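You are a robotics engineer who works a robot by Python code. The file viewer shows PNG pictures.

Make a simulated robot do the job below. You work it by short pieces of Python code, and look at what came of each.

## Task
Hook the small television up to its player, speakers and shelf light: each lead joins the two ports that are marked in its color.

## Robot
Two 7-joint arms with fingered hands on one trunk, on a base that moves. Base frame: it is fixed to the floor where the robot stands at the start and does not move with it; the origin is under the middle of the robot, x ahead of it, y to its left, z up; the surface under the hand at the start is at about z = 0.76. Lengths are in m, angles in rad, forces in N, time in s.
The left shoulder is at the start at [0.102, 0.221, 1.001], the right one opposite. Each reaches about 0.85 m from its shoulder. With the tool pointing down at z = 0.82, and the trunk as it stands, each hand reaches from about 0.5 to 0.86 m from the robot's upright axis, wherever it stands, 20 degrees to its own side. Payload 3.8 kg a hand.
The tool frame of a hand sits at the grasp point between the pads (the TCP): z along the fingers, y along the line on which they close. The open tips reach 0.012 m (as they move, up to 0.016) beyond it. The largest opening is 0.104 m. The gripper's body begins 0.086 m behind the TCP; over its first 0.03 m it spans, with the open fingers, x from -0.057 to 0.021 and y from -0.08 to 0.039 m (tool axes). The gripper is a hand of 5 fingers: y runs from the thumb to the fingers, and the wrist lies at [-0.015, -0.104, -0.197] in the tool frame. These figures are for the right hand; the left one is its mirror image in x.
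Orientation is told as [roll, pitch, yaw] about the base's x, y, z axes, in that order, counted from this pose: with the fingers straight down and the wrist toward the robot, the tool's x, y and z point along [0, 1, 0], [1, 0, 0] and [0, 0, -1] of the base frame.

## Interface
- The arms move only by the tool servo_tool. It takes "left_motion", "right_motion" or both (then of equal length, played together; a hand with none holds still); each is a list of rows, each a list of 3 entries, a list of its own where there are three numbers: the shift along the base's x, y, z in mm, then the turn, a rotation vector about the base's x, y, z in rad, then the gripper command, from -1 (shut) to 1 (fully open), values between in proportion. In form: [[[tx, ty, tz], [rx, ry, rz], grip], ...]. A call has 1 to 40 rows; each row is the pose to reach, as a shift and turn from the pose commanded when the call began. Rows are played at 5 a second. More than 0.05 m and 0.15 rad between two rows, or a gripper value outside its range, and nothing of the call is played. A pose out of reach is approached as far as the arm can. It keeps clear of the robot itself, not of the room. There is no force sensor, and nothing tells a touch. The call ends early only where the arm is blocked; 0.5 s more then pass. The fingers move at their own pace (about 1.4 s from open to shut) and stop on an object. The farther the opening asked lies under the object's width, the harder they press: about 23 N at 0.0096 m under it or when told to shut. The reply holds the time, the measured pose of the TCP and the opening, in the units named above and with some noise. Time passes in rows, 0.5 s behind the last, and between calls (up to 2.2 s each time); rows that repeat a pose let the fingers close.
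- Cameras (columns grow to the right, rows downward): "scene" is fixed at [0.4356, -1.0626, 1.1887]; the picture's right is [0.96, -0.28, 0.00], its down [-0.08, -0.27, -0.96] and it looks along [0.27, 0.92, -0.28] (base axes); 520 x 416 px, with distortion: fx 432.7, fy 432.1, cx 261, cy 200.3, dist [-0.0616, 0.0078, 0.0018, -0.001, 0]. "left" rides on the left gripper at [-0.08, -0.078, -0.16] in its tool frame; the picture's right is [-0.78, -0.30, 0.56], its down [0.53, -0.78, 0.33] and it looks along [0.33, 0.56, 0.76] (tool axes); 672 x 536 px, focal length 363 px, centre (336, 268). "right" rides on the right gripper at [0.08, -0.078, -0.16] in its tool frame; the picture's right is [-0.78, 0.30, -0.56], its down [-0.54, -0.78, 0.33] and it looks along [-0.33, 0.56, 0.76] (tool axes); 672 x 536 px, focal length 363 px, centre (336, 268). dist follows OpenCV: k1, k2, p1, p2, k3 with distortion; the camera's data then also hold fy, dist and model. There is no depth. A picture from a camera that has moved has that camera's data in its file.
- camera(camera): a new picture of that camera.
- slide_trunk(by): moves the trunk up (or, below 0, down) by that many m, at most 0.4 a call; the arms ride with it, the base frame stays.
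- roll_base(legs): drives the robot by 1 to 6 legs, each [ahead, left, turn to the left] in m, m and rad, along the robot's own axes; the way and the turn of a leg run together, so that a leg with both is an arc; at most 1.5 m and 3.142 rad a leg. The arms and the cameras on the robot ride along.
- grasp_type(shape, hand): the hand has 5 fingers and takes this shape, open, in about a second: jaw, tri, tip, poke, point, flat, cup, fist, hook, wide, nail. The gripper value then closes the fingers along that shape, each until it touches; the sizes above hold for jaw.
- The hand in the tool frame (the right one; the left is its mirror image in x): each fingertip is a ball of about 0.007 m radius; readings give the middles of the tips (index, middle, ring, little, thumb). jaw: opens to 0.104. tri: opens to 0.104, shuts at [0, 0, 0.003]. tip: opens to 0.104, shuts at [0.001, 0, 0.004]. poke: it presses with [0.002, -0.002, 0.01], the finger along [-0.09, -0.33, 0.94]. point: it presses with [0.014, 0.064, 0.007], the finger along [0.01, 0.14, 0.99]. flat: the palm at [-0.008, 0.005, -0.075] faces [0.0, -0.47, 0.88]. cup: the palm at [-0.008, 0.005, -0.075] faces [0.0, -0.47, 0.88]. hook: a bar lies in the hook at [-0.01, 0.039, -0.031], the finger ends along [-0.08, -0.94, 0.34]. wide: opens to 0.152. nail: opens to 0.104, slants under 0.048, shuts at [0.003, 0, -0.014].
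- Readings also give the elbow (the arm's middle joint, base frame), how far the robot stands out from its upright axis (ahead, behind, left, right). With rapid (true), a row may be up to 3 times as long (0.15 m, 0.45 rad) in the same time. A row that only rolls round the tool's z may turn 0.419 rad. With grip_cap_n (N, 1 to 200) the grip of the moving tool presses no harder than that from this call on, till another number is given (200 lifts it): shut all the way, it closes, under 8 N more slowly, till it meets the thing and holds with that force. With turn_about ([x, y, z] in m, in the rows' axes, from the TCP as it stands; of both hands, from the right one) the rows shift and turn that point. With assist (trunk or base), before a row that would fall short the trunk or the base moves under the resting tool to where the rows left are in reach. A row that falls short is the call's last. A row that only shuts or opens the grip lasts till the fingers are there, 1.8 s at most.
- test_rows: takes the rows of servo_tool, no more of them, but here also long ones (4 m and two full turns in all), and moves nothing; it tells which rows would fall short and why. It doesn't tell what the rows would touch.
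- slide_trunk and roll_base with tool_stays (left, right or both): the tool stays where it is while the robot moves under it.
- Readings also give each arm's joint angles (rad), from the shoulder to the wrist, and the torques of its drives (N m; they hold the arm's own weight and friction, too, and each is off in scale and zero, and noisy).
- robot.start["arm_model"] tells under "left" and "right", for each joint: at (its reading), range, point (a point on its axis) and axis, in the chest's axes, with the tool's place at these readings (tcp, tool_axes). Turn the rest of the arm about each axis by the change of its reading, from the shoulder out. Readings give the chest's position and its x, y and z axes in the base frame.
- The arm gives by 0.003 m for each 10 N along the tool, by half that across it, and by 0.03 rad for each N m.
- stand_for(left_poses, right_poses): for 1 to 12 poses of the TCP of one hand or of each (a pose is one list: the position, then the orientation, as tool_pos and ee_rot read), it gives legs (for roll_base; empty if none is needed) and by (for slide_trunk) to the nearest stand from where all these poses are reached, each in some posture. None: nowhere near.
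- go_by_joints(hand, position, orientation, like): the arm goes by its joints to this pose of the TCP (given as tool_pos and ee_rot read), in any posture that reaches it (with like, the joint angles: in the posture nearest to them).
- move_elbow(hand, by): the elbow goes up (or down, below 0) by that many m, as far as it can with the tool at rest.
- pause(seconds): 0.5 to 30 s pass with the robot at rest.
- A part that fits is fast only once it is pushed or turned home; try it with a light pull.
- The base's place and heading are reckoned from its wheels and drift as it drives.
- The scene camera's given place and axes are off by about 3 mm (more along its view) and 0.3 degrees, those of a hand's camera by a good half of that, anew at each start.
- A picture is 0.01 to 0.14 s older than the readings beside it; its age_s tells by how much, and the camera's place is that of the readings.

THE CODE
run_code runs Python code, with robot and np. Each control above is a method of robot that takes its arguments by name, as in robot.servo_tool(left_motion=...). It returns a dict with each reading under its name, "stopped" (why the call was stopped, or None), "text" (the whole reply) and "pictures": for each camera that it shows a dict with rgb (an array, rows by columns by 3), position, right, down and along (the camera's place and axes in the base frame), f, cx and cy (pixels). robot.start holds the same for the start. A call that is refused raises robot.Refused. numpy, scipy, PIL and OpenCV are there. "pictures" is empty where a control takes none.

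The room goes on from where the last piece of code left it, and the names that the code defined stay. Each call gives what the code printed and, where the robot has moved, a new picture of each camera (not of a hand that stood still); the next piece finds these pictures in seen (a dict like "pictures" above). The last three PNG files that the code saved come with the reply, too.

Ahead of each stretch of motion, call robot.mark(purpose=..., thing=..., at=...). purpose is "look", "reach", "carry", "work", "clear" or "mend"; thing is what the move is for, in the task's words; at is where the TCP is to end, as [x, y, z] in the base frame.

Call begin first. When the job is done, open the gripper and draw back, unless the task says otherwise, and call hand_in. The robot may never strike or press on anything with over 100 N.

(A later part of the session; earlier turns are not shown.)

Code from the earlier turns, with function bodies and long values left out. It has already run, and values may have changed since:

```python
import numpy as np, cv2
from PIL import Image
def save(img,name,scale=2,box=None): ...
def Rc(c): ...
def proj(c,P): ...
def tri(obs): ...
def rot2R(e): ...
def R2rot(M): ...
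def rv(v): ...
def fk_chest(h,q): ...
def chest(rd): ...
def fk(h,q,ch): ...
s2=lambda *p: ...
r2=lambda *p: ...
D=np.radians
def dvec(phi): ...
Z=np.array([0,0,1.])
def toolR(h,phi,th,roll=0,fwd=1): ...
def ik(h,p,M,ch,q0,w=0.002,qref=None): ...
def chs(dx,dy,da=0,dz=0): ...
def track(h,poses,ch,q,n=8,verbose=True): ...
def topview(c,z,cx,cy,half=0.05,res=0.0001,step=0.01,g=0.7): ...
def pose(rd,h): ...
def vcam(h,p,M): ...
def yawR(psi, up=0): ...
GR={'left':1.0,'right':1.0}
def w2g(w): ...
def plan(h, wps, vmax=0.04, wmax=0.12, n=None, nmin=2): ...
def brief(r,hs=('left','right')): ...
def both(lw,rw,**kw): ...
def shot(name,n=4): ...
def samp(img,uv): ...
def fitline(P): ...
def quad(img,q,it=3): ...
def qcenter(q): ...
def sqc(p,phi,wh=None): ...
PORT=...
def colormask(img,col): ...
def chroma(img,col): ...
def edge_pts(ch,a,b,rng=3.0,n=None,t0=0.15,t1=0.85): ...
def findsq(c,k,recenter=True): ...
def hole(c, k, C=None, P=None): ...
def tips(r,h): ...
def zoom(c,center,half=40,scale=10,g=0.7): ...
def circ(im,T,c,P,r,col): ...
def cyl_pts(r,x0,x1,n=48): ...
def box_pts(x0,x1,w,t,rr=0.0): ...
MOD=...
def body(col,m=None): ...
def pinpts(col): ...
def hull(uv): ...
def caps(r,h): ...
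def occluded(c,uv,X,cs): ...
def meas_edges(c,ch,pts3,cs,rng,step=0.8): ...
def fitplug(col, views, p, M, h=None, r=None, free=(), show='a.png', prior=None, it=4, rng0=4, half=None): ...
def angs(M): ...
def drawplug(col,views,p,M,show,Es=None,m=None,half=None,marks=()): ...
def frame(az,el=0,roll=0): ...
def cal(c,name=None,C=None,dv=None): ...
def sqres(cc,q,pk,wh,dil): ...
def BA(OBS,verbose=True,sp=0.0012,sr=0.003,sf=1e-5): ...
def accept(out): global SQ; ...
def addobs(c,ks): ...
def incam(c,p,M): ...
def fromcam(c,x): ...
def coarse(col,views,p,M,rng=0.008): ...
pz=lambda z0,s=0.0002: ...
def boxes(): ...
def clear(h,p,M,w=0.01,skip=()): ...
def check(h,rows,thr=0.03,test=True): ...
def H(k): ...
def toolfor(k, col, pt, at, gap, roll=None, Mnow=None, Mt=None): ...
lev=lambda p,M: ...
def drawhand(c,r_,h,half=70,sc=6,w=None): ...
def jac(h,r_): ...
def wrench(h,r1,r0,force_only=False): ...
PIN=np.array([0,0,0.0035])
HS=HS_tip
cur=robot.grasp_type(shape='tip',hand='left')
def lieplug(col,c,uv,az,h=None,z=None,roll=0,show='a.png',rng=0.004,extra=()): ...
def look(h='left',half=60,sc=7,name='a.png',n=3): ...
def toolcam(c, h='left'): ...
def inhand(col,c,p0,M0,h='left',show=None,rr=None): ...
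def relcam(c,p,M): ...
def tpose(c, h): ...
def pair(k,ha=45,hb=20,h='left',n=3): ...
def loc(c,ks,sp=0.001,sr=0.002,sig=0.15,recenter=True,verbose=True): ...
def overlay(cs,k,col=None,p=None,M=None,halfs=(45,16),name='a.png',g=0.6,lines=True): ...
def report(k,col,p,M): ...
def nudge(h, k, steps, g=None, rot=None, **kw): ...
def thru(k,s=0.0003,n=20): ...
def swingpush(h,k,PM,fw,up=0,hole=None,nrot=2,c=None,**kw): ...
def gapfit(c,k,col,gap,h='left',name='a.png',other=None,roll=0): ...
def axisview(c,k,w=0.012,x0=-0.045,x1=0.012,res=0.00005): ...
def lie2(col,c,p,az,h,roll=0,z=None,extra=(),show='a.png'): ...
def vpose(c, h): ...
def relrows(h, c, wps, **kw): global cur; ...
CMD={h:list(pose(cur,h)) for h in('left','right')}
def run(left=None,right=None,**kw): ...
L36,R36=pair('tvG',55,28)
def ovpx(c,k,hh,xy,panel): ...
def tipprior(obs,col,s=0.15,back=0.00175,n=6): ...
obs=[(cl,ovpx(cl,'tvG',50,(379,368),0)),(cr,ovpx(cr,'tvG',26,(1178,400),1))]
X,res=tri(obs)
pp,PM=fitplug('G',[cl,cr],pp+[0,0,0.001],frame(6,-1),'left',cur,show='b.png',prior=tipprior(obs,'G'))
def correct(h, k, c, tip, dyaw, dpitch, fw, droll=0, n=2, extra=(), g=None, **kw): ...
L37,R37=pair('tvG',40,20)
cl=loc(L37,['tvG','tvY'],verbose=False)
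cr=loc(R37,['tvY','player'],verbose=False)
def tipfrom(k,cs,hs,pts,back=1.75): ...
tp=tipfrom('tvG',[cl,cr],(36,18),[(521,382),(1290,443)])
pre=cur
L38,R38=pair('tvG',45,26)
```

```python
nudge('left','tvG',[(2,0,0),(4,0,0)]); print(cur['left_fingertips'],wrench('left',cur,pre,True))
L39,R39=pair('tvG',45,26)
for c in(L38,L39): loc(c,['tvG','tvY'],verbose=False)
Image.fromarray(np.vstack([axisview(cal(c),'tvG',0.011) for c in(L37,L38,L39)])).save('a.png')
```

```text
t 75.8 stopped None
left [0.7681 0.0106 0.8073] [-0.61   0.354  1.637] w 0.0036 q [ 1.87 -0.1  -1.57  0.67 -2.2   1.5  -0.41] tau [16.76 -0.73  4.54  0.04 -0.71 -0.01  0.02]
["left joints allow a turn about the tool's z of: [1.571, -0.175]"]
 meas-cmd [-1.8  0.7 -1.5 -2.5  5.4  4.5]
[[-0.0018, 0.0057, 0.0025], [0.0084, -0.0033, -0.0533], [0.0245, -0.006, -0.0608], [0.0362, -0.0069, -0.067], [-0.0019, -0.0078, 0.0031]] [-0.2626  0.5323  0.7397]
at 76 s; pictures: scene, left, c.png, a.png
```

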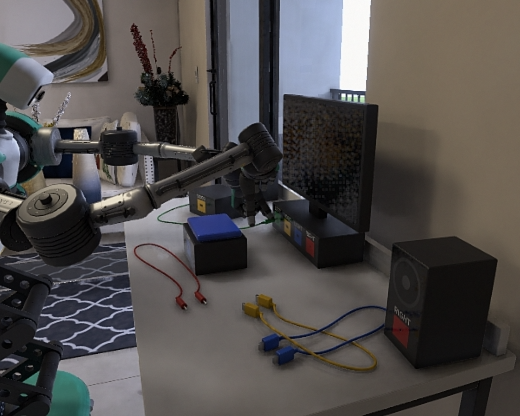

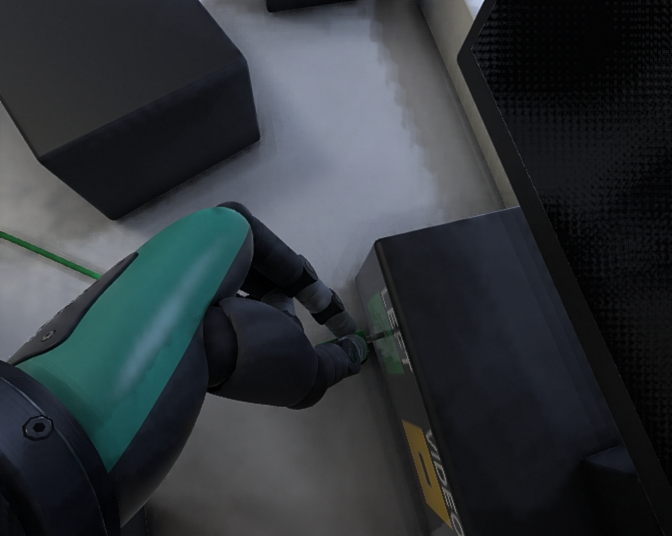

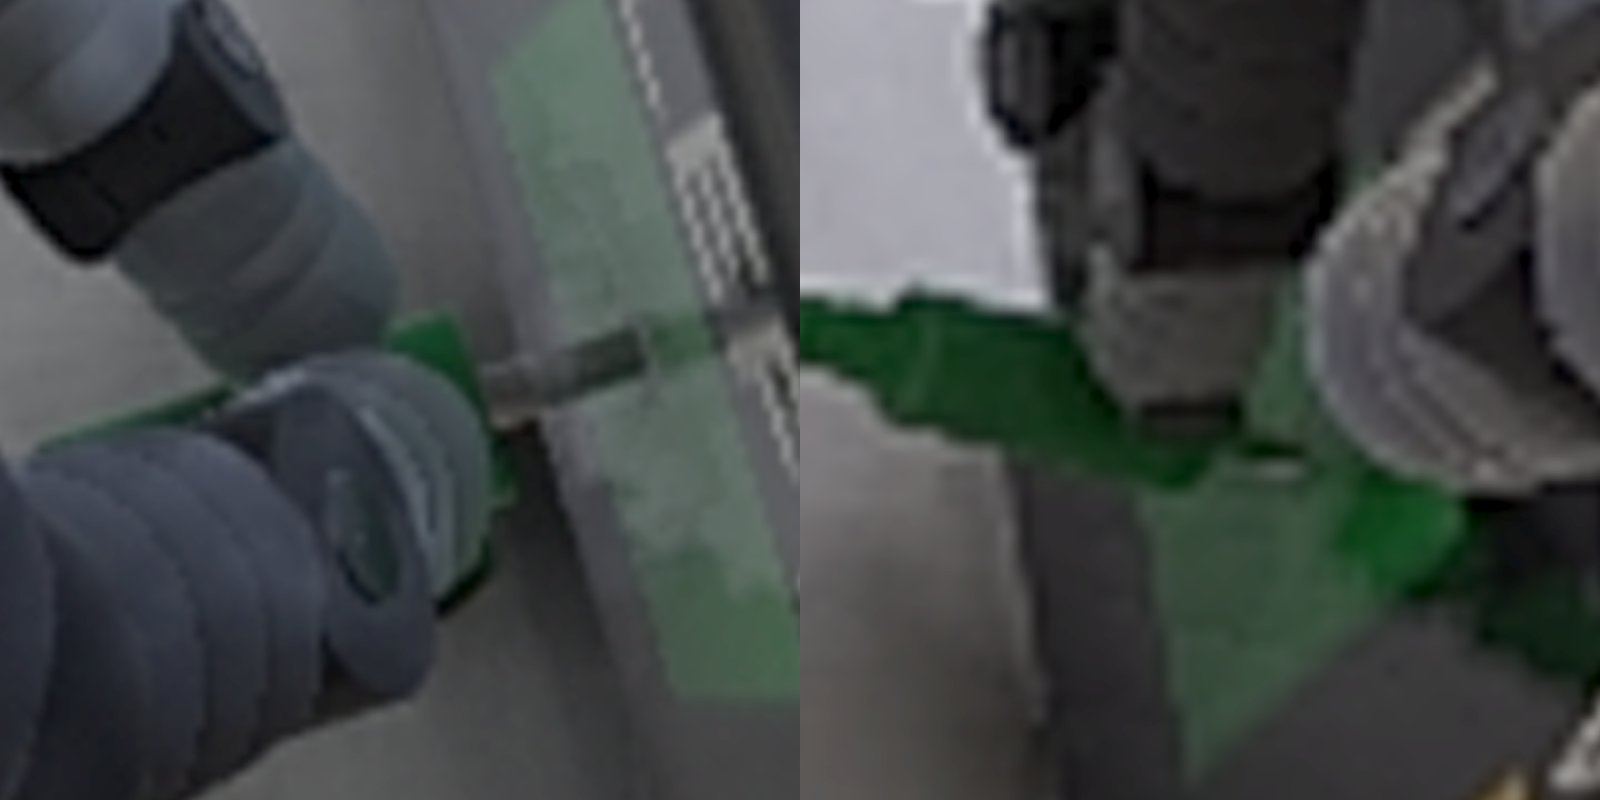

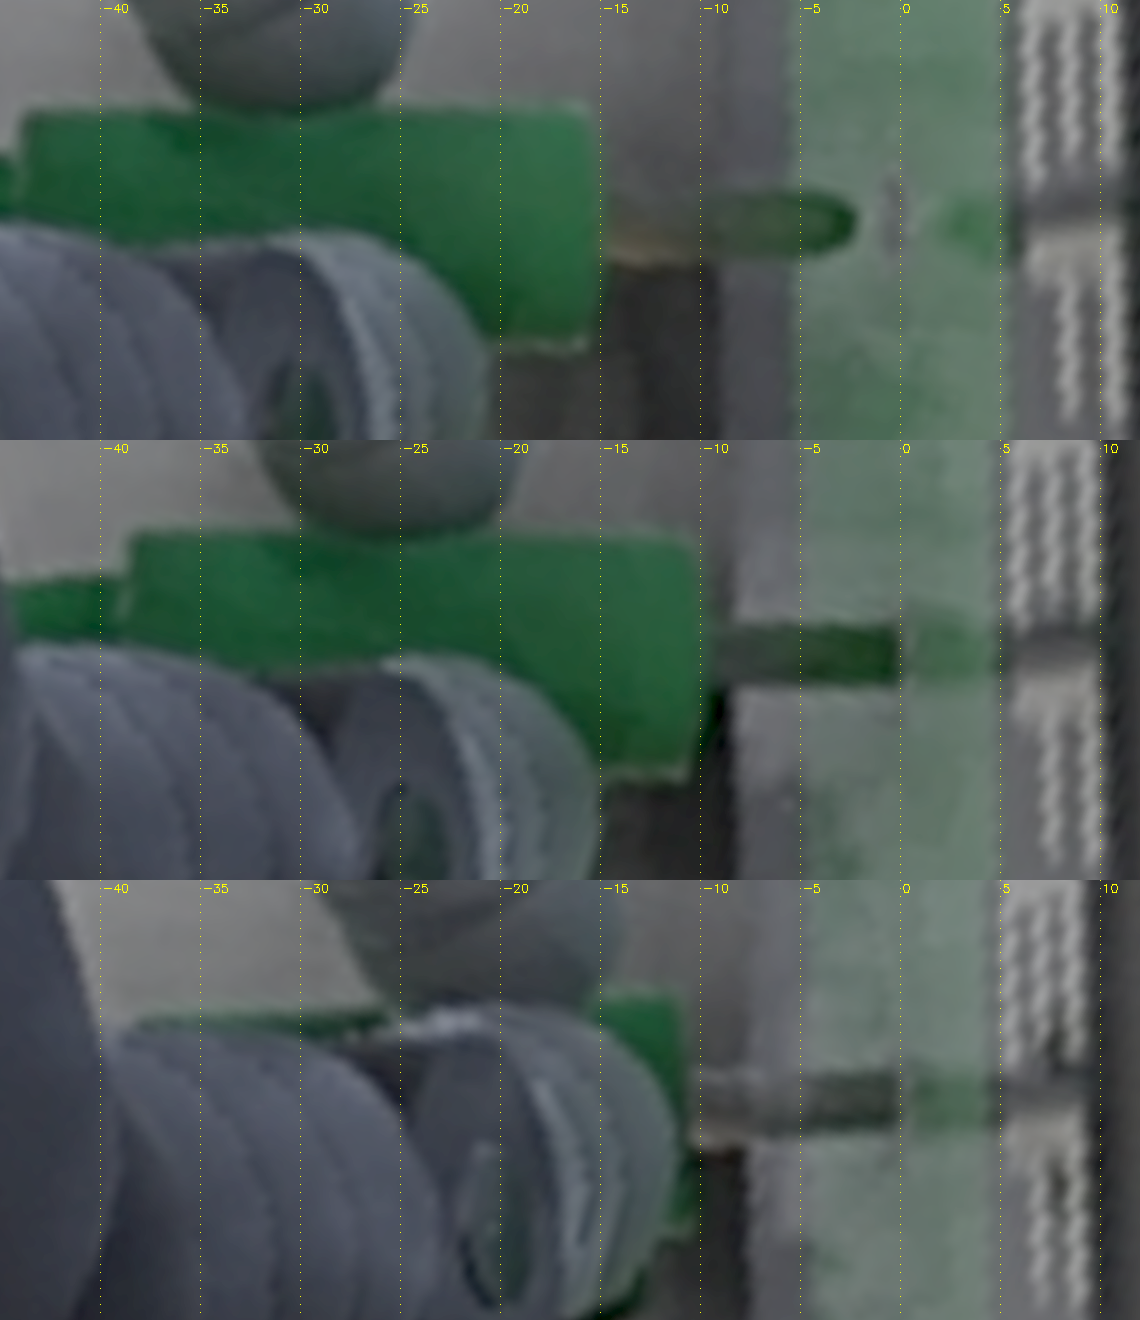

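```python
k='tvG'; d=dvec(PORT[k][1]); u=dvec(PORT[k][1]+90); g0=w2g(0.022)
robot.mark(purpose='reach',thing='green lead, rear of the plug',at=[0.748,0.006,0.80])
p,M=vpose(L39,'left'); Mn=toolR('left',PORT[k][1],35,-12); g=H(k)-d*(0.011+0.0273+0.0075)-Z*0.003+u*0.001; pe=g-Mn@PIN
rows=[[[0,0,0],[0,0,0],g0]]+relrows('left',L39,[(pe,Mn,g0)],vmax=0.012,wmax=0.08)
for r_ in rows: r_[2]=g0
check('left',rows,test=False); run(rows)
L40,R40=pair(k,60,36)
cl=loc(L40,['tvG','tvY'],verbose=False); cr=loc(R40,['tvY','player'],verbose=False)
M_=frame(PORT[k][1],6); p_=H(k)-0.011*M_[:,0]
pp,PM=fitplug('G',[cl,cr],p_,M_,'left',cur,show='b.png',prior=thru(k),half=0.035); report(k,'G',pp,PM)
def pinchrel(c,h,pp,PM):
    p,M=vpose(c,h); f=np.array(c['cur'][h+'_fingertips']); print('pinch in the plug frame',((p+M@PIN-pp)@PM*1000).round(1),'tips',((p+f[[0,4]]@M.T-pp)@PM*1000).round(1).tolist())
pinchrel(L40,'left',pp,PM)
```

```text
6 rows; clearance {'light': (0.0237, 'part', 20, 'row', 5), 'tvbase': (0.0153, 'part', 6, 'row', 0), 'table': (0.0245, 'part', 6, 'row', 5)}
t 78.2 stopped None
left [0.7459 0.0075 0.7993] [-0.607  0.213  1.616] w 0.0216 q [ 1.87 -0.1  -1.63  0.76 -2.24  1.6  -0.38] tau [17.55 -1.02  4.51 -0.59 -0.79  0.23  0.  ]
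["left joints allow a turn about the tool's z of: [1.745, -0.349]"]
 meas-cmd [-1.2  2.2 -2.  -0.7  7.7  2.5]
plug [0.7828 0.0072 0.7985] az 3.9 el 6.8 roll -0.2 n [157, 24] med res 0.06 px sd mm [0.1  0.05 0.13] deg [0.9 0.7 0.2] {}
tip: gap -3.39 left 0.21 up 0.42 mm; yaw 1.3 pitch 6.8 roll -0.2
pinch in the plug frame [-34.8   1.9   2.2] tips [[-34.6, 18.8, -2.5], [-33.9, -16.6, 7.4]]
at 78 s; pictures: scene, left, c.png, b.png
```

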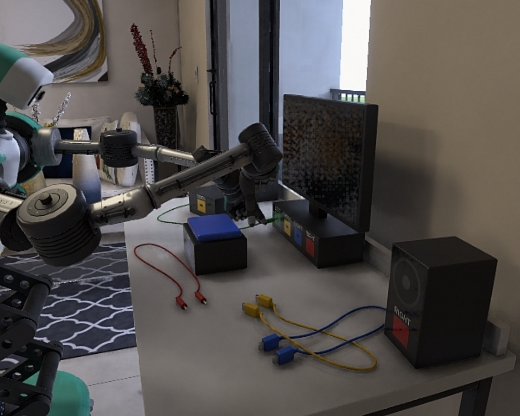

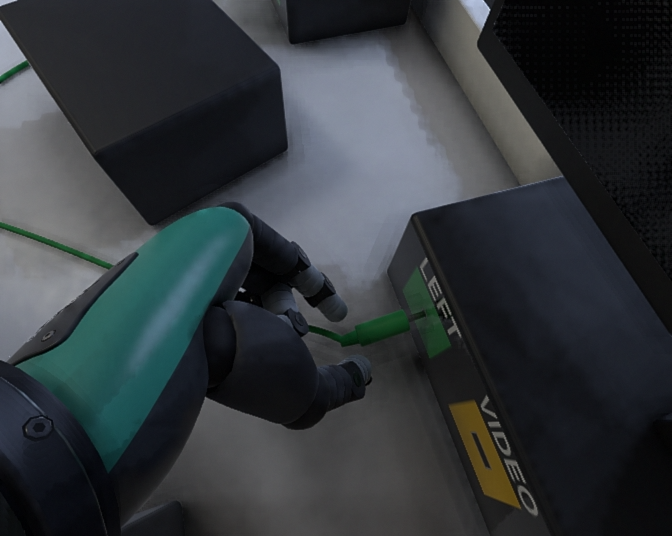

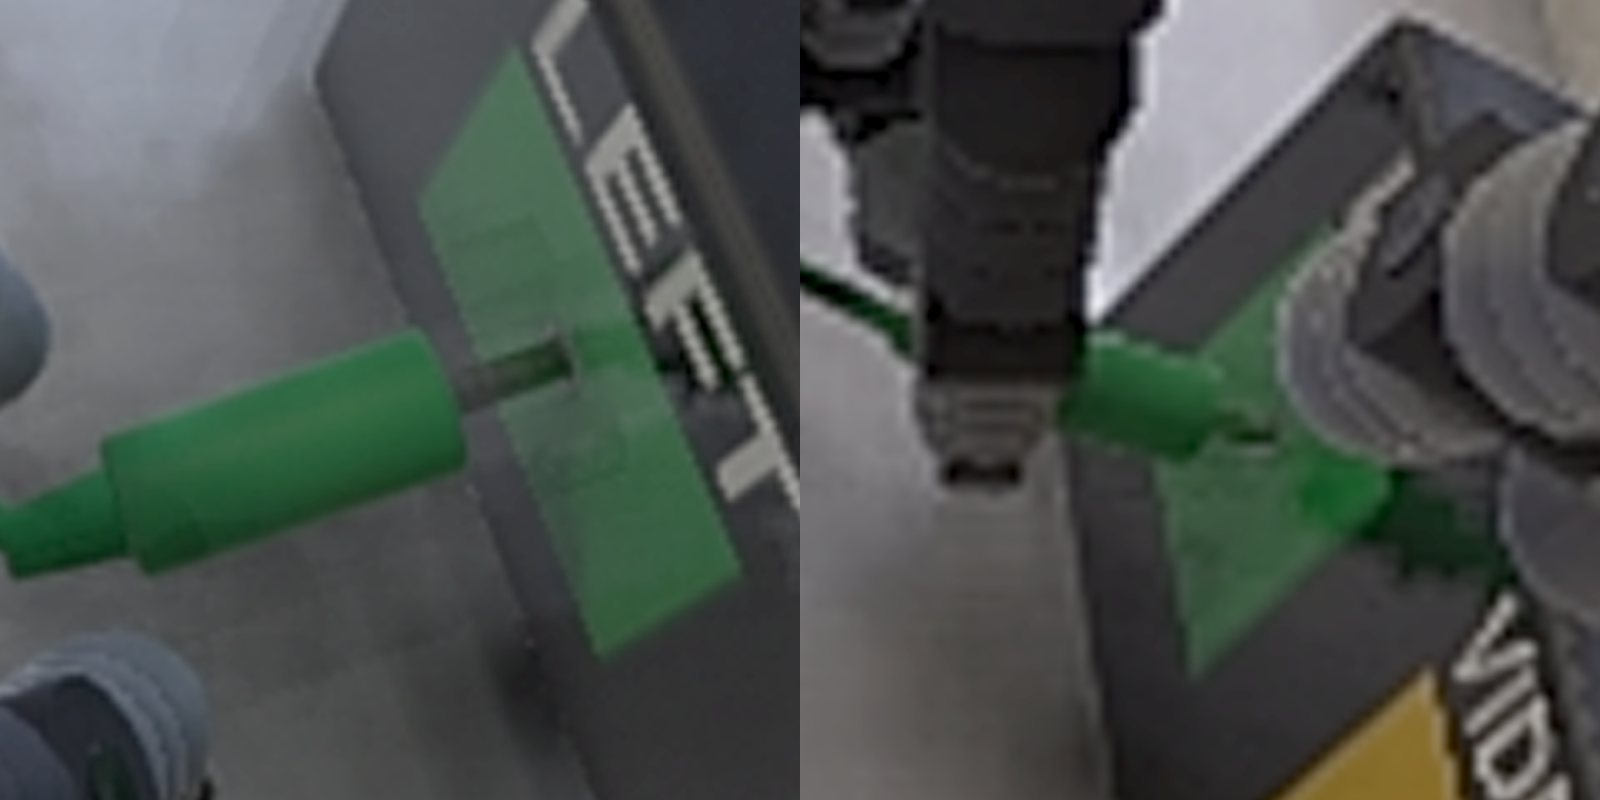

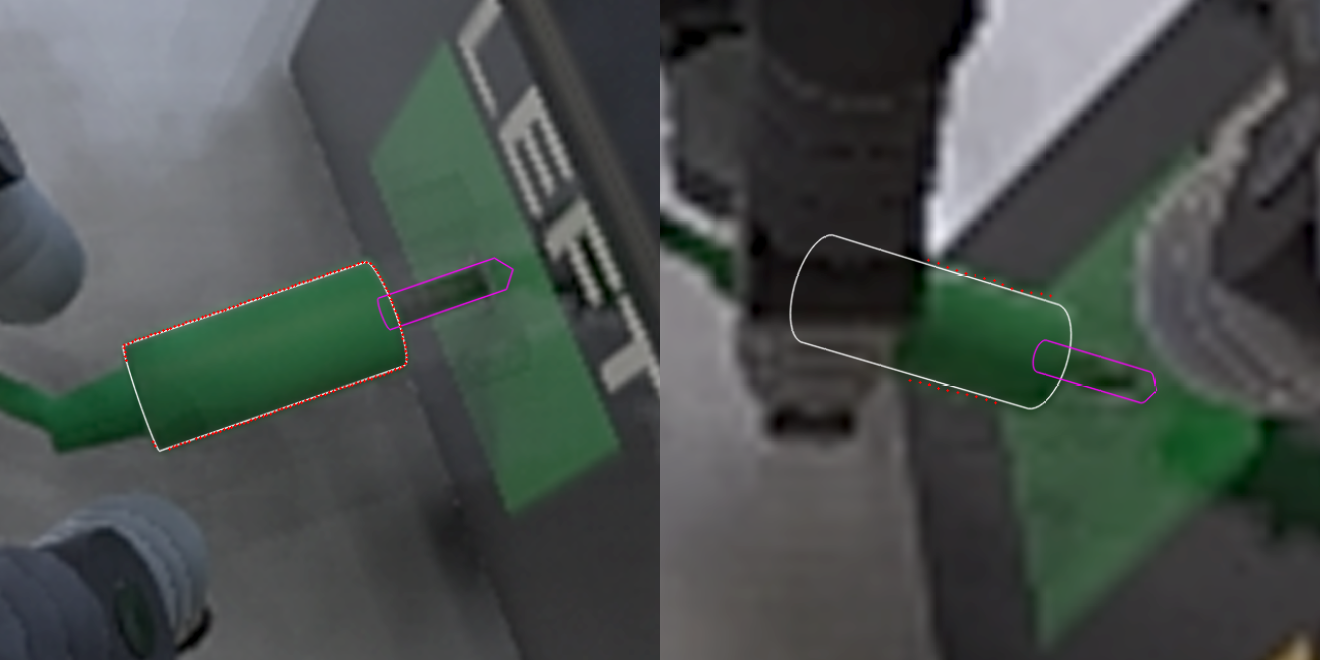

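```python
t=[float(a) for a in -Z*1.9-u*0.3]
run([[t,[0,0,0],w2g(0.016)],[t,[0,0,0],-1]],grip_cap_n=10); print(cur['left_fingertips'])
L41,R41=pair(k,60,36)
cl=loc(L41,['tvG','tvY'],verbose=False); cr=loc(R41,['tvY','player'],verbose=False)
pp,PM=fitplug('G',[cl,cr],pp,PM,'left',cur,show=None,prior=thru(k),half=0.035); report(k,'G',pp,PM); pinchrel(L41,'left',pp,PM)
```

```text
t 80.1 stopped None
left [0.7462 0.0063 0.797 ] [-0.607  0.213  1.616] w 0.0 q [ 1.87 -0.11 -1.64  0.75 -2.24  1.6  -0.38] tau [17.25 -0.73  4.47  0.08 -0.91 -0.06  0.11]
["left joints allow a turn about the tool's z of: [1.745, -0.349]"]
 meas-cmd [-0.9  1.3 -2.4 -0.7  7.7  2.5]
[[-0.0011, 0.0055, 0.0034], [0.0077, -0.0037, -0.0536], [0.0255, -0.0067, -0.0611], [0.0347, -0.0086, -0.0664], [0.0, -0.0119, 0.0035]]
plug [0.7829 0.0063 0.7981] az 8.1 el 8.8 roll -0.8 n [145, 33] med res 0.06 px sd mm [0.1  0.06 0.11] deg [0.9 0.6 0.2] {}
tip: gap -3.31 left 0.33 up 0.52 mm; yaw 5.5 pitch 8.8 roll -0.8
pinch in the plug frame [-34.7   4.4   1.8] tips [[-33.4, 9.8, 1.2], [-35.4, -7.2, 4.3]]
at 80 s; pictures: scene, left, c.png
```

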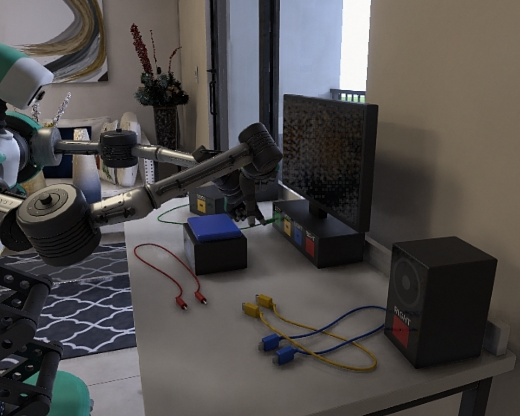

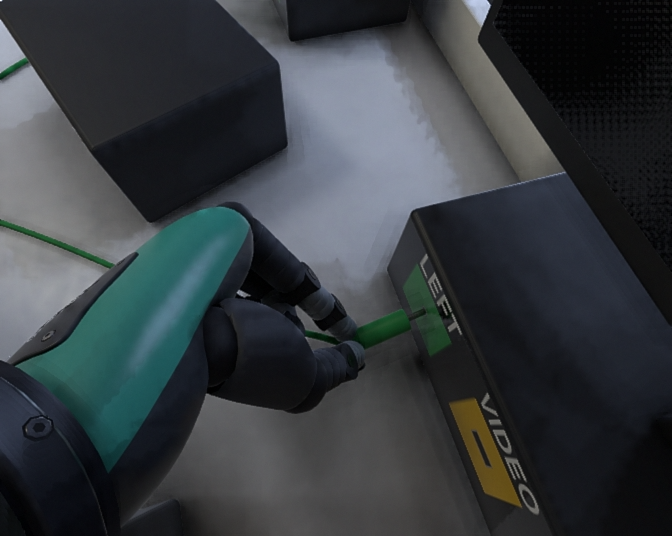

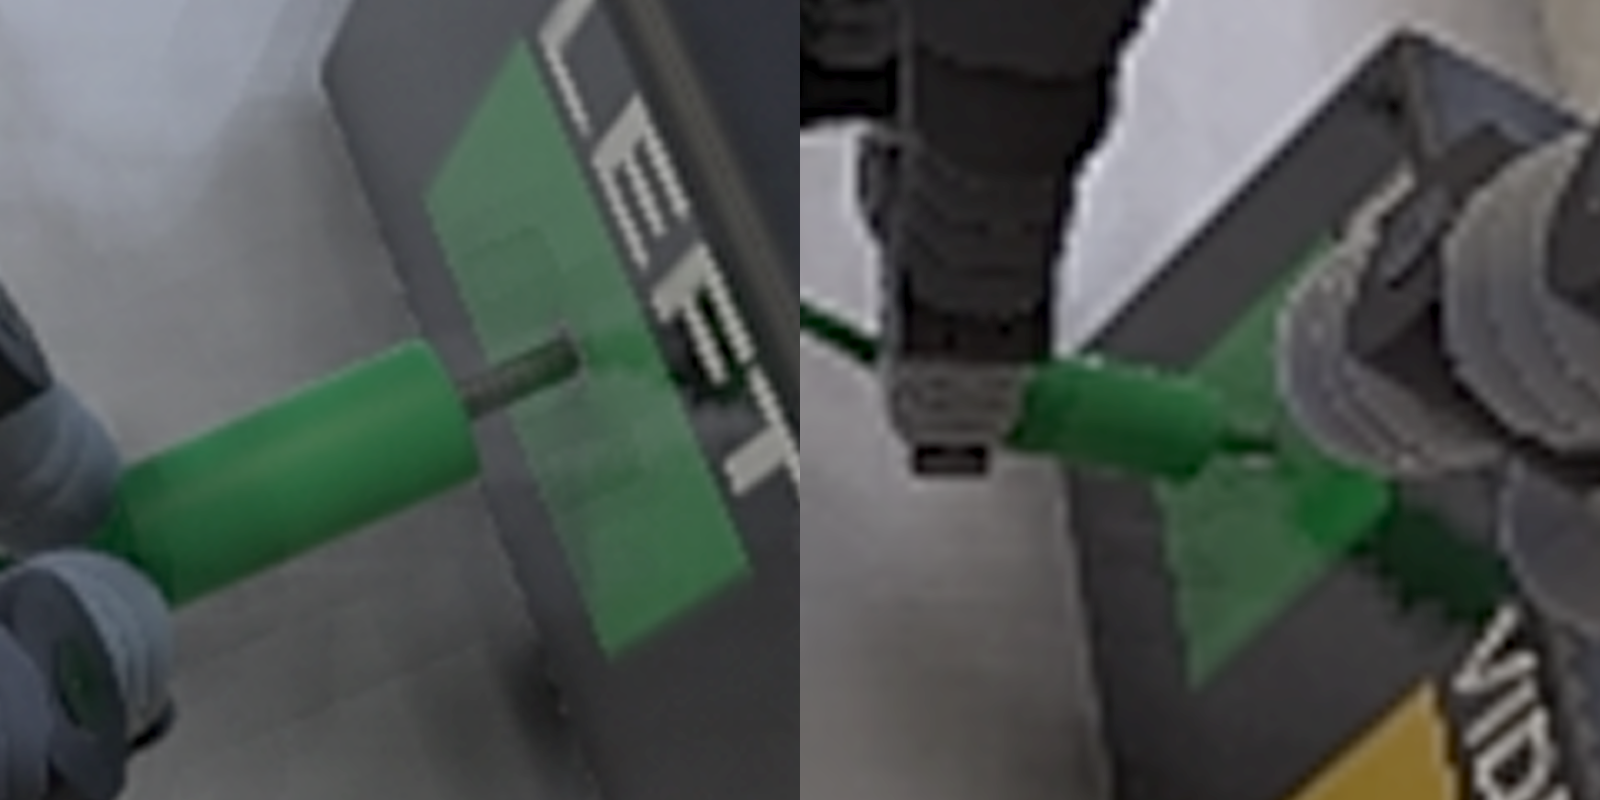

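```python
robot.mark(purpose='work',thing='green lead into the TV',at=[0.759,0.010,0.801])
pre=cur
nudge('left',k,[(1,3,2),(4,4.2,3.5),(7.5,4.2,4),(11,4.2,4.2),(13.5,4.2,4.2)]); print(cur['left_fingertips'],wrench('left',cur,pre,True))
L42,R42=pair(k,60,36)
cl=loc(L42,['tvG','tvY'],verbose=False); cr=loc(R42,['tvY','player'],verbose=False)
Image.fromarray(axisview(cl,k,0.011)).save('a.png')
```

```text
t 81.6 stopped None
left [0.7537 0.0089 0.8027] [-0.6    0.212  1.62 ] w 0.0 q [ 1.88 -0.15 -1.63  0.65 -2.23  1.57 -0.44] tau [19.38  2.41  3.28 -2.6  -2.86 -3.12  0.32]
["left joints allow a turn about the tool's z of: [1.745, -0.175]"]
 meas-cmd [-6.7 -0.9 -0.9  0.  14.6  5. ]
[[-0.0011, 0.0055, 0.0034], [0.0081, -0.0033, -0.0533], [0.0246, -0.0061, -0.0621], [0.0354, -0.0076, -0.0672], [0.0021, -0.0097, 0.0032]] [-20.8414   1.5773   3.9517]
at 82 s; pictures: scene, left, c.png, a.png
```

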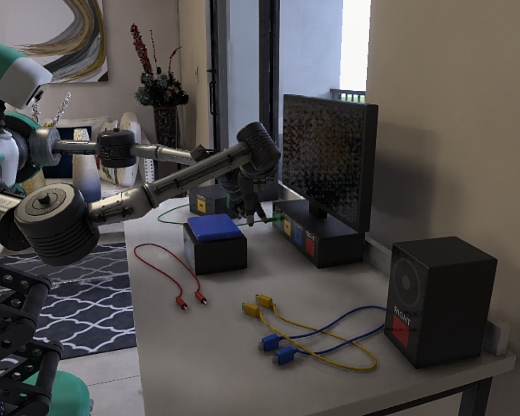

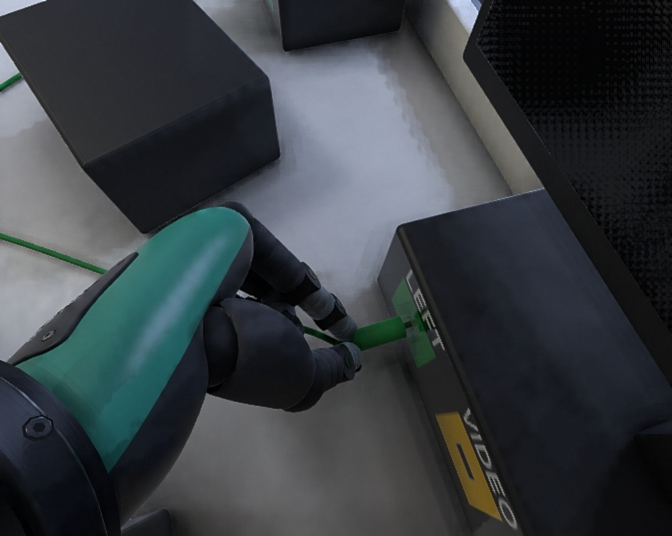

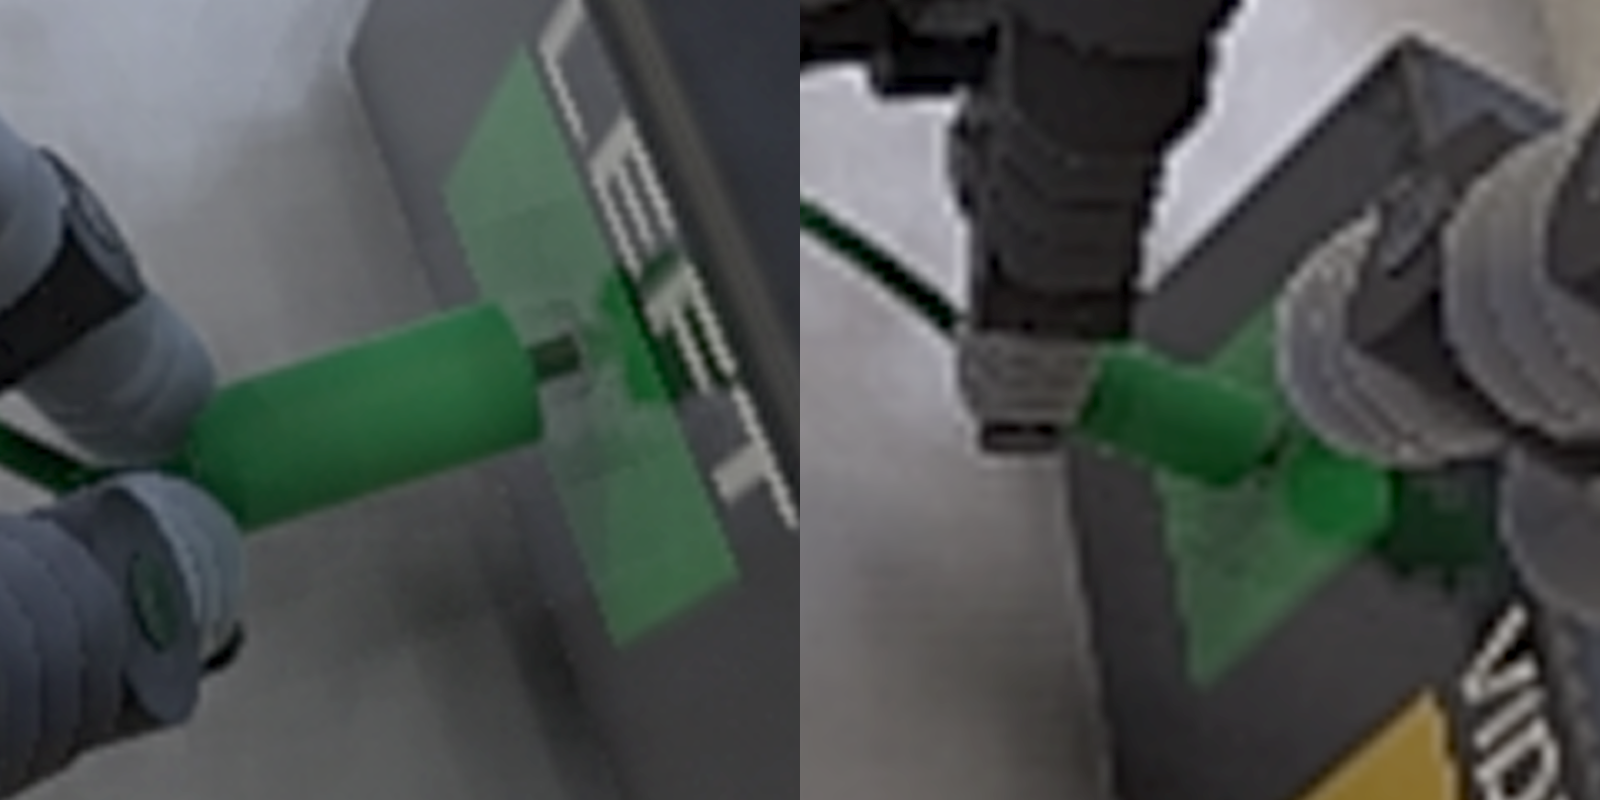

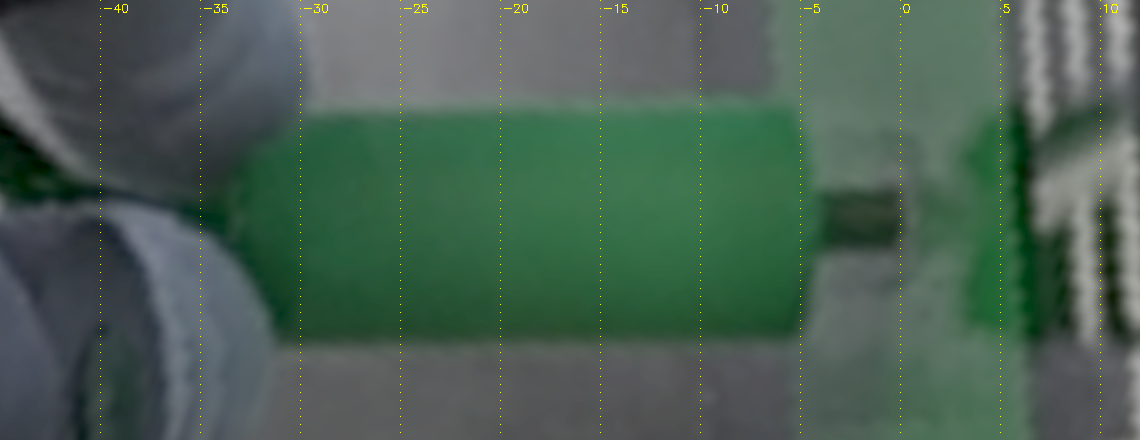

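```python
pp,PM=fitplug('G',[cl,cr],H(k)-0.0055*d,frame(PORT[k][1],2),'left',cur,show=None,prior=thru(k),half=0.035); report(k,'G',pp,PM); pinchrel(L42,'left',pp,PM)
loc(R42,['tvY','player'])
nudge('left',k,[(0,0.3,1.3),(0.5,0.6,2.5)]); print(cur['left_fingertips'],wrench('left',cur,pre,True))
L43,R43=pair(k,60,36)
cl=loc(L43,['tvG','tvY'],verbose=False); cr=loc(R43,['tvY','player'],verbose=False)
Image.fromarray(axisview(cl,k,0.011)).save('a.png')
```

```text
plug [0.7881 0.0076 0.7995] az 3.0 el 3.2 roll -0.1 n [115, 22] med res 0.06 px sd mm [0.12 0.06 0.1 ] deg [0.9 0.8 0.3] {}
tip: gap -8.80 left 0.18 up 0.50 mm; yaw 0.4 pitch 3.2 roll -0.1
pinch in the plug frame [-32.1   3.7   2.8] tips [[-31.3, 9.2, 2.3], [-34.0, -6.0, 4.0]]
right dv [-0.4 -1.3  0.6 -1.1  0.9 -1.3] res [-0.1   0.03 -0.2  -0.   -0.11  0.01 -0.05 -0.03 -0.02 -0.08 -0.04 -0.02 -0.12 -0.14 -0.11 -0.11] e [np.float64(0.11), np.float64(0.02)]
t 82.4 stopped None
left [0.7578 0.011  0.8052] [-0.603  0.211  1.619] w 0.0 q [ 1.88 -0.16 -1.63  0.63 -2.23  1.56 -0.45] tau [18.68  0.8   3.75 -1.52 -1.93 -1.47  0.14]
["left joints allow a turn about the tool's z of: [1.745, -0.175]"]
 meas-cmd [-3.1  0.6 -0.9  1.2 11.7  4.7]
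[[-0.0017, 0.005, 0.0039], [0.0081, -0.0033, -0.0533], [0.0246, -0.0061, -0.0621], [0.0354, -0.0076, -0.0672], [0.0021, -0.0097, 0.0032]] [-9.935   0.3543  1.536 ]
at 82 s; pictures: scene, left, c.png, a.png
```

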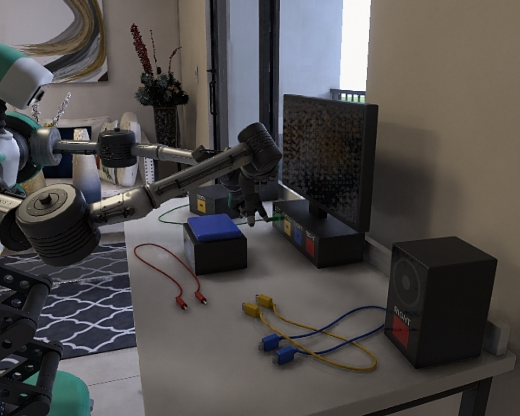

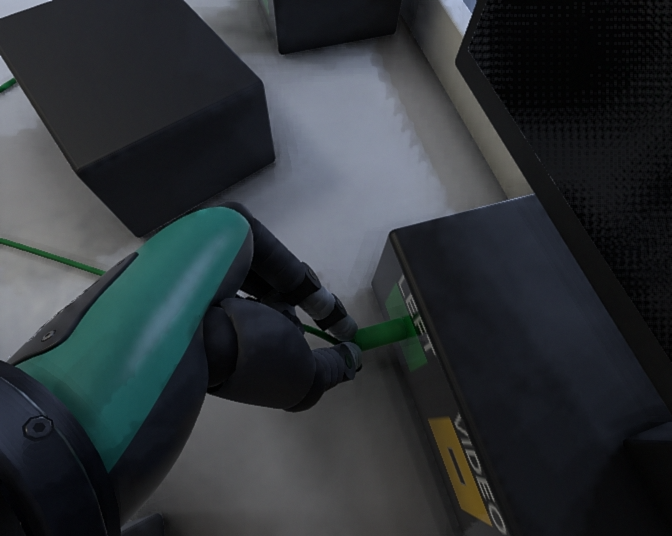

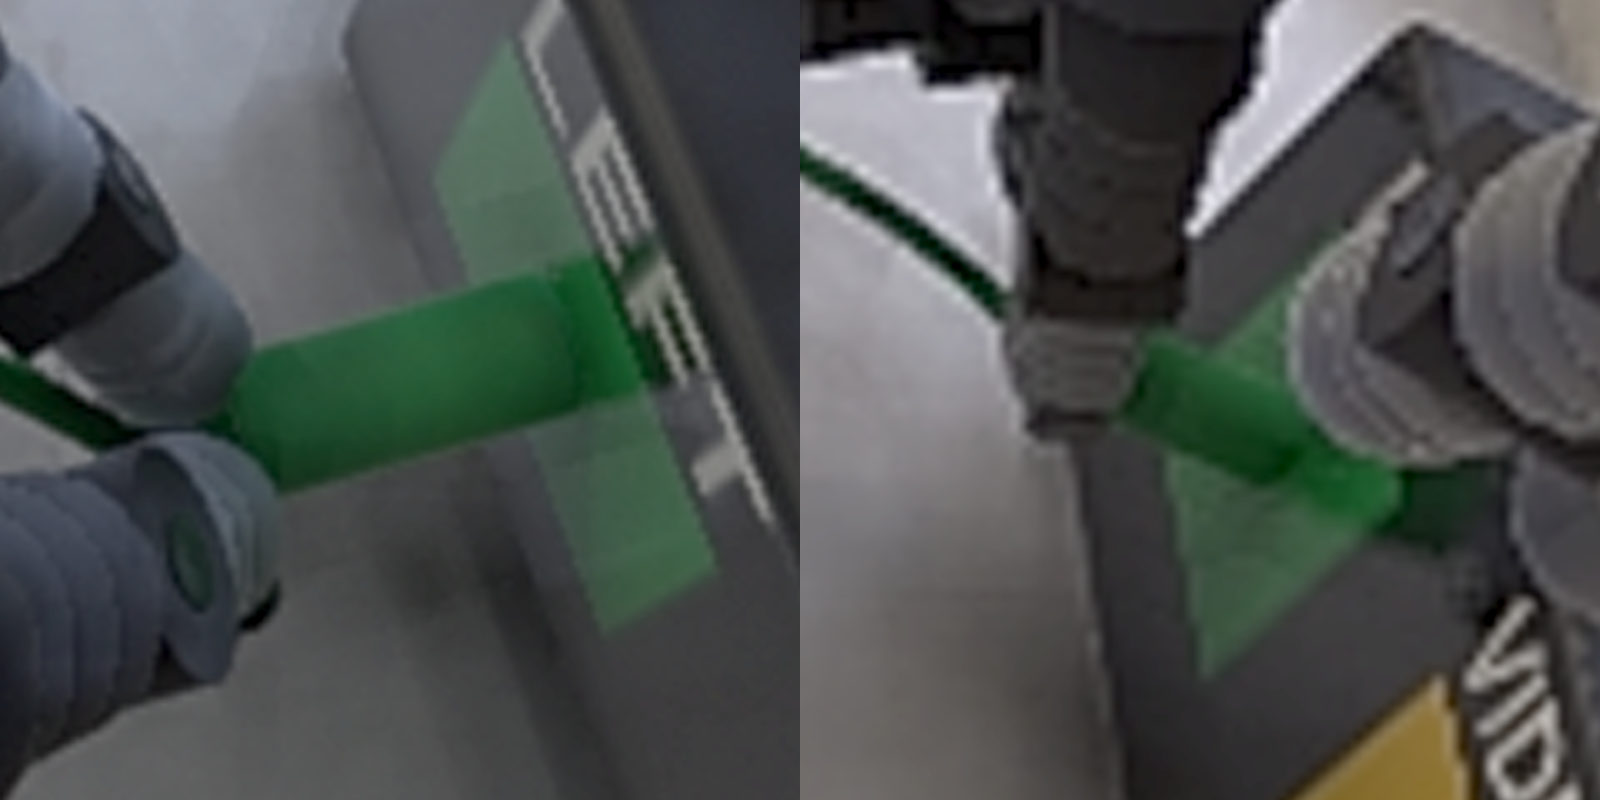

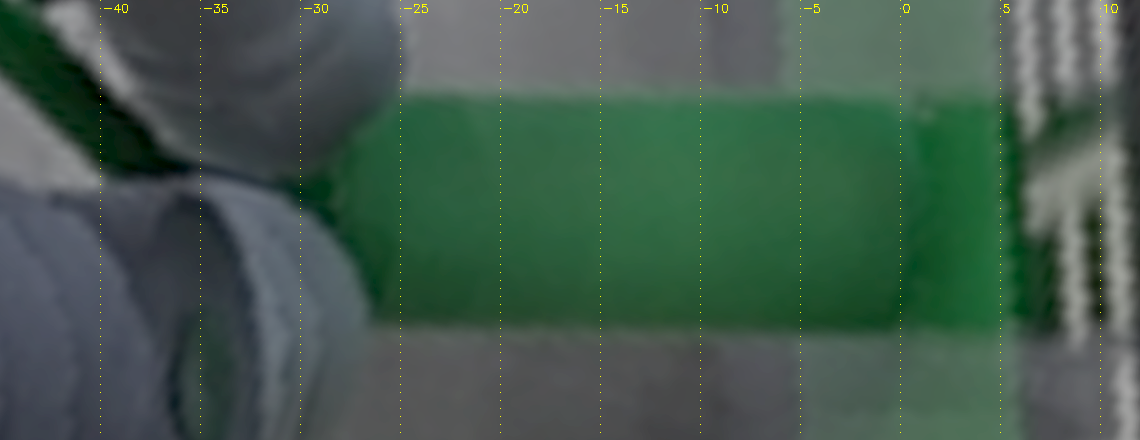

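```python
import inspect
print(MOD); print(CMD)
print(HS)
A,B=pair('tvG',45,20)
S=shot('scene',4); save(S['rgb'],'b.png',2)
```

```text
{'G': {'L': 0.0273, 'r': 0.00575, 'pin': 0.0146}, 'R': {'L': 0.0273, 'r': 0.00575, 'pin': 0.0146}, 'Y': {'L': 0.028, 'w': 0.02, 't': 0.011, 'pin': 0.009, 'pw': 0.014, 'pt': 0.0045}, 'B': {'L': 0.028, 'w': 0.018, 't': 0.01, 'pin': 0.012, 'pw': 0.012, 'pt': 0.0045}}
{'left': [array([0.7609, 0.0104, 0.8061]), array([[-0.8111, -0.0401,  0.5835],
       [-0.1552,  0.9766, -0.1486],
       [-0.5639, -0.2111, -0.7984]])], 'right': [array([ 0.659 , -0.2197,  0.9189]), array([[-0.9664,  0.2422,  0.0855],
       [ 0.2569,  0.9076,  0.3321],
       [ 0.0028,  0.3429, -0.9394]])]}
[[ 0.     -0.0105  0.003   0.008 ]
 [ 0.     -0.016  -0.02    0.01  ]
 [ 0.     -0.02   -0.04    0.01  ]
 [ 0.     -0.024  -0.058   0.012 ]
 [ 0.005  -0.035  -0.085   0.016 ]
 [ 0.     -0.045  -0.11    0.02  ]
 [ 0.001   0.009   0.004   0.0075]
 [ 0.002   0.024  -0.008   0.008 ]
 [ 0.004   0.035  -0.028   0.009 ]
 [ 0.007   0.032  -0.05    0.009 ]
 [ 0.01    0.028  -0.075   0.012 ]
 [ 0.008   0.     -0.1     0.016 ]
 [-0.011   0.03   -0.032   0.009 ]
 [-0.028   0.028  -0.037   0.009 ]
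 [-0.045   0.022  -0.048   0.009 ]
 [-0.01    0.005  -0.033   0.009 ]
 [-0.026   0.003  -0.039   0.009 ]
 [-0.04    0.     -0.047   0.009 ]
 [-0.046   0.02   -0.08    0.013 ]
 [-0.044  -0.01   -0.1     0.014 ]
 [-0.038  -0.04   -0.12    0.017 ]
 [-0.015  -0.06   -0.14    0.038 ]
 [-0.015  -0.104  -0.197   0.058 ]
 [ 0.08   -0.078  -0.16    0.022 ]
 [ 0.045  -0.075  -0.157   0.02  ]
 [-0.041  -0.025  -0.11    0.0155]
 [-0.045   0.005  -0.09    0.0135]]
at 82 s; pictures: c.png, b.png
```

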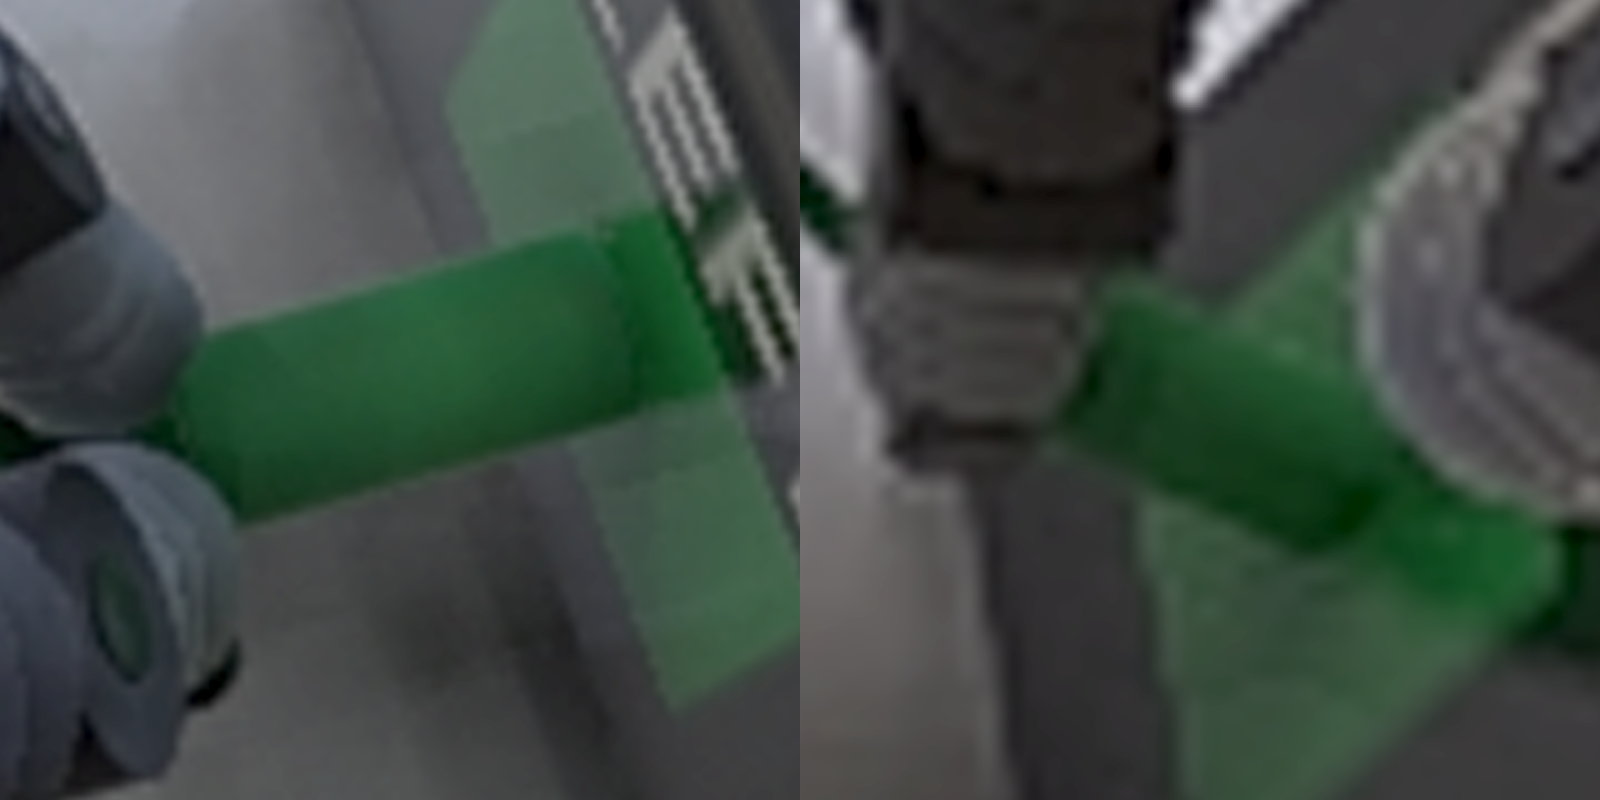

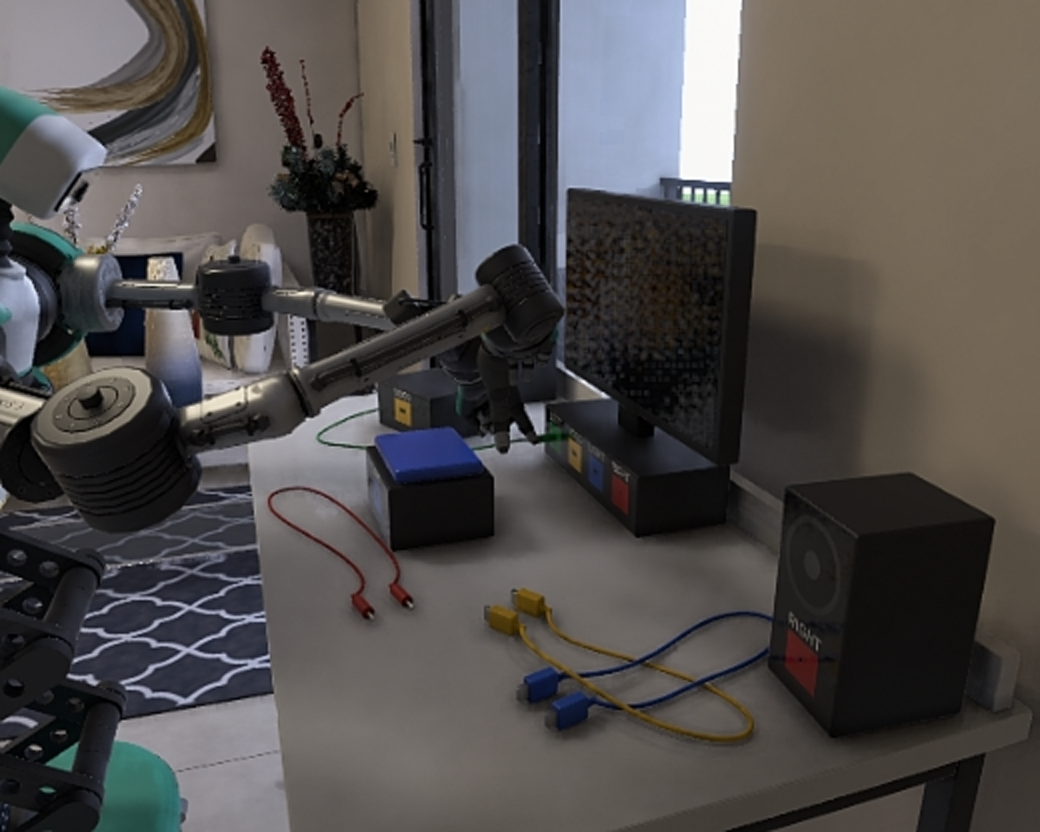

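```python
k='tvG'
cl0=loc(A,[k],recenter=False); im0=axisview(cl0,k)
print(wrench('left',cur,pre,True))
robot.mark(purpose='work',thing='green plug into the television',at=[0.759,0.011,0.805])
r_=nudge('left',k,[(0.8,0,0.1),(1.6,0,0.2)])
print(wrench('left',cur,pre,True))
L44=shot('left',4); cl1=loc(L44,[k],recenter=False); im1=axisview(cl1,k)
Image.fromarray(np.vstack([im0,im1])).save('a.png')
print(vpose(A,'left')[0],vpose(L44,'left')[0])
```

```text
left dv [ 0.5  0.4 -1.1  1.2 -0.8 -0.1] res [-0.03  0.11 -0.07 -0.   -0.   -0.18  0.06 -0.05] e [np.float64(0.08)]
[-9.935   0.3543  1.536 ]
t 82.8 stopped None
left [0.7581 0.0111 0.8056] [-0.603  0.211  1.617] w 0.0 q [ 1.88 -0.16 -1.63  0.62 -2.23  1.56 -0.45] tau [19.67  0.79  3.52 -1.73 -1.97 -1.6   0.18]
["left joints allow a turn about the tool's z of: [1.745, -0.175]"]
 meas-cmd [-4.4  0.6 -0.7  1.2 11.7  2.7]
[-10.4623   0.546    1.0747]
left dv [ 0.5  0.4 -1.4  0.8 -0.3 -0.1] res [-0.05  0.01 -0.04 -0.03  0.   -0.07  0.02 -0.03] e [np.float64(0.08)]
[0.7576 0.0114 0.8059] [0.7579 0.0113 0.8065]
at 83 s; pictures: scene, a.png
```

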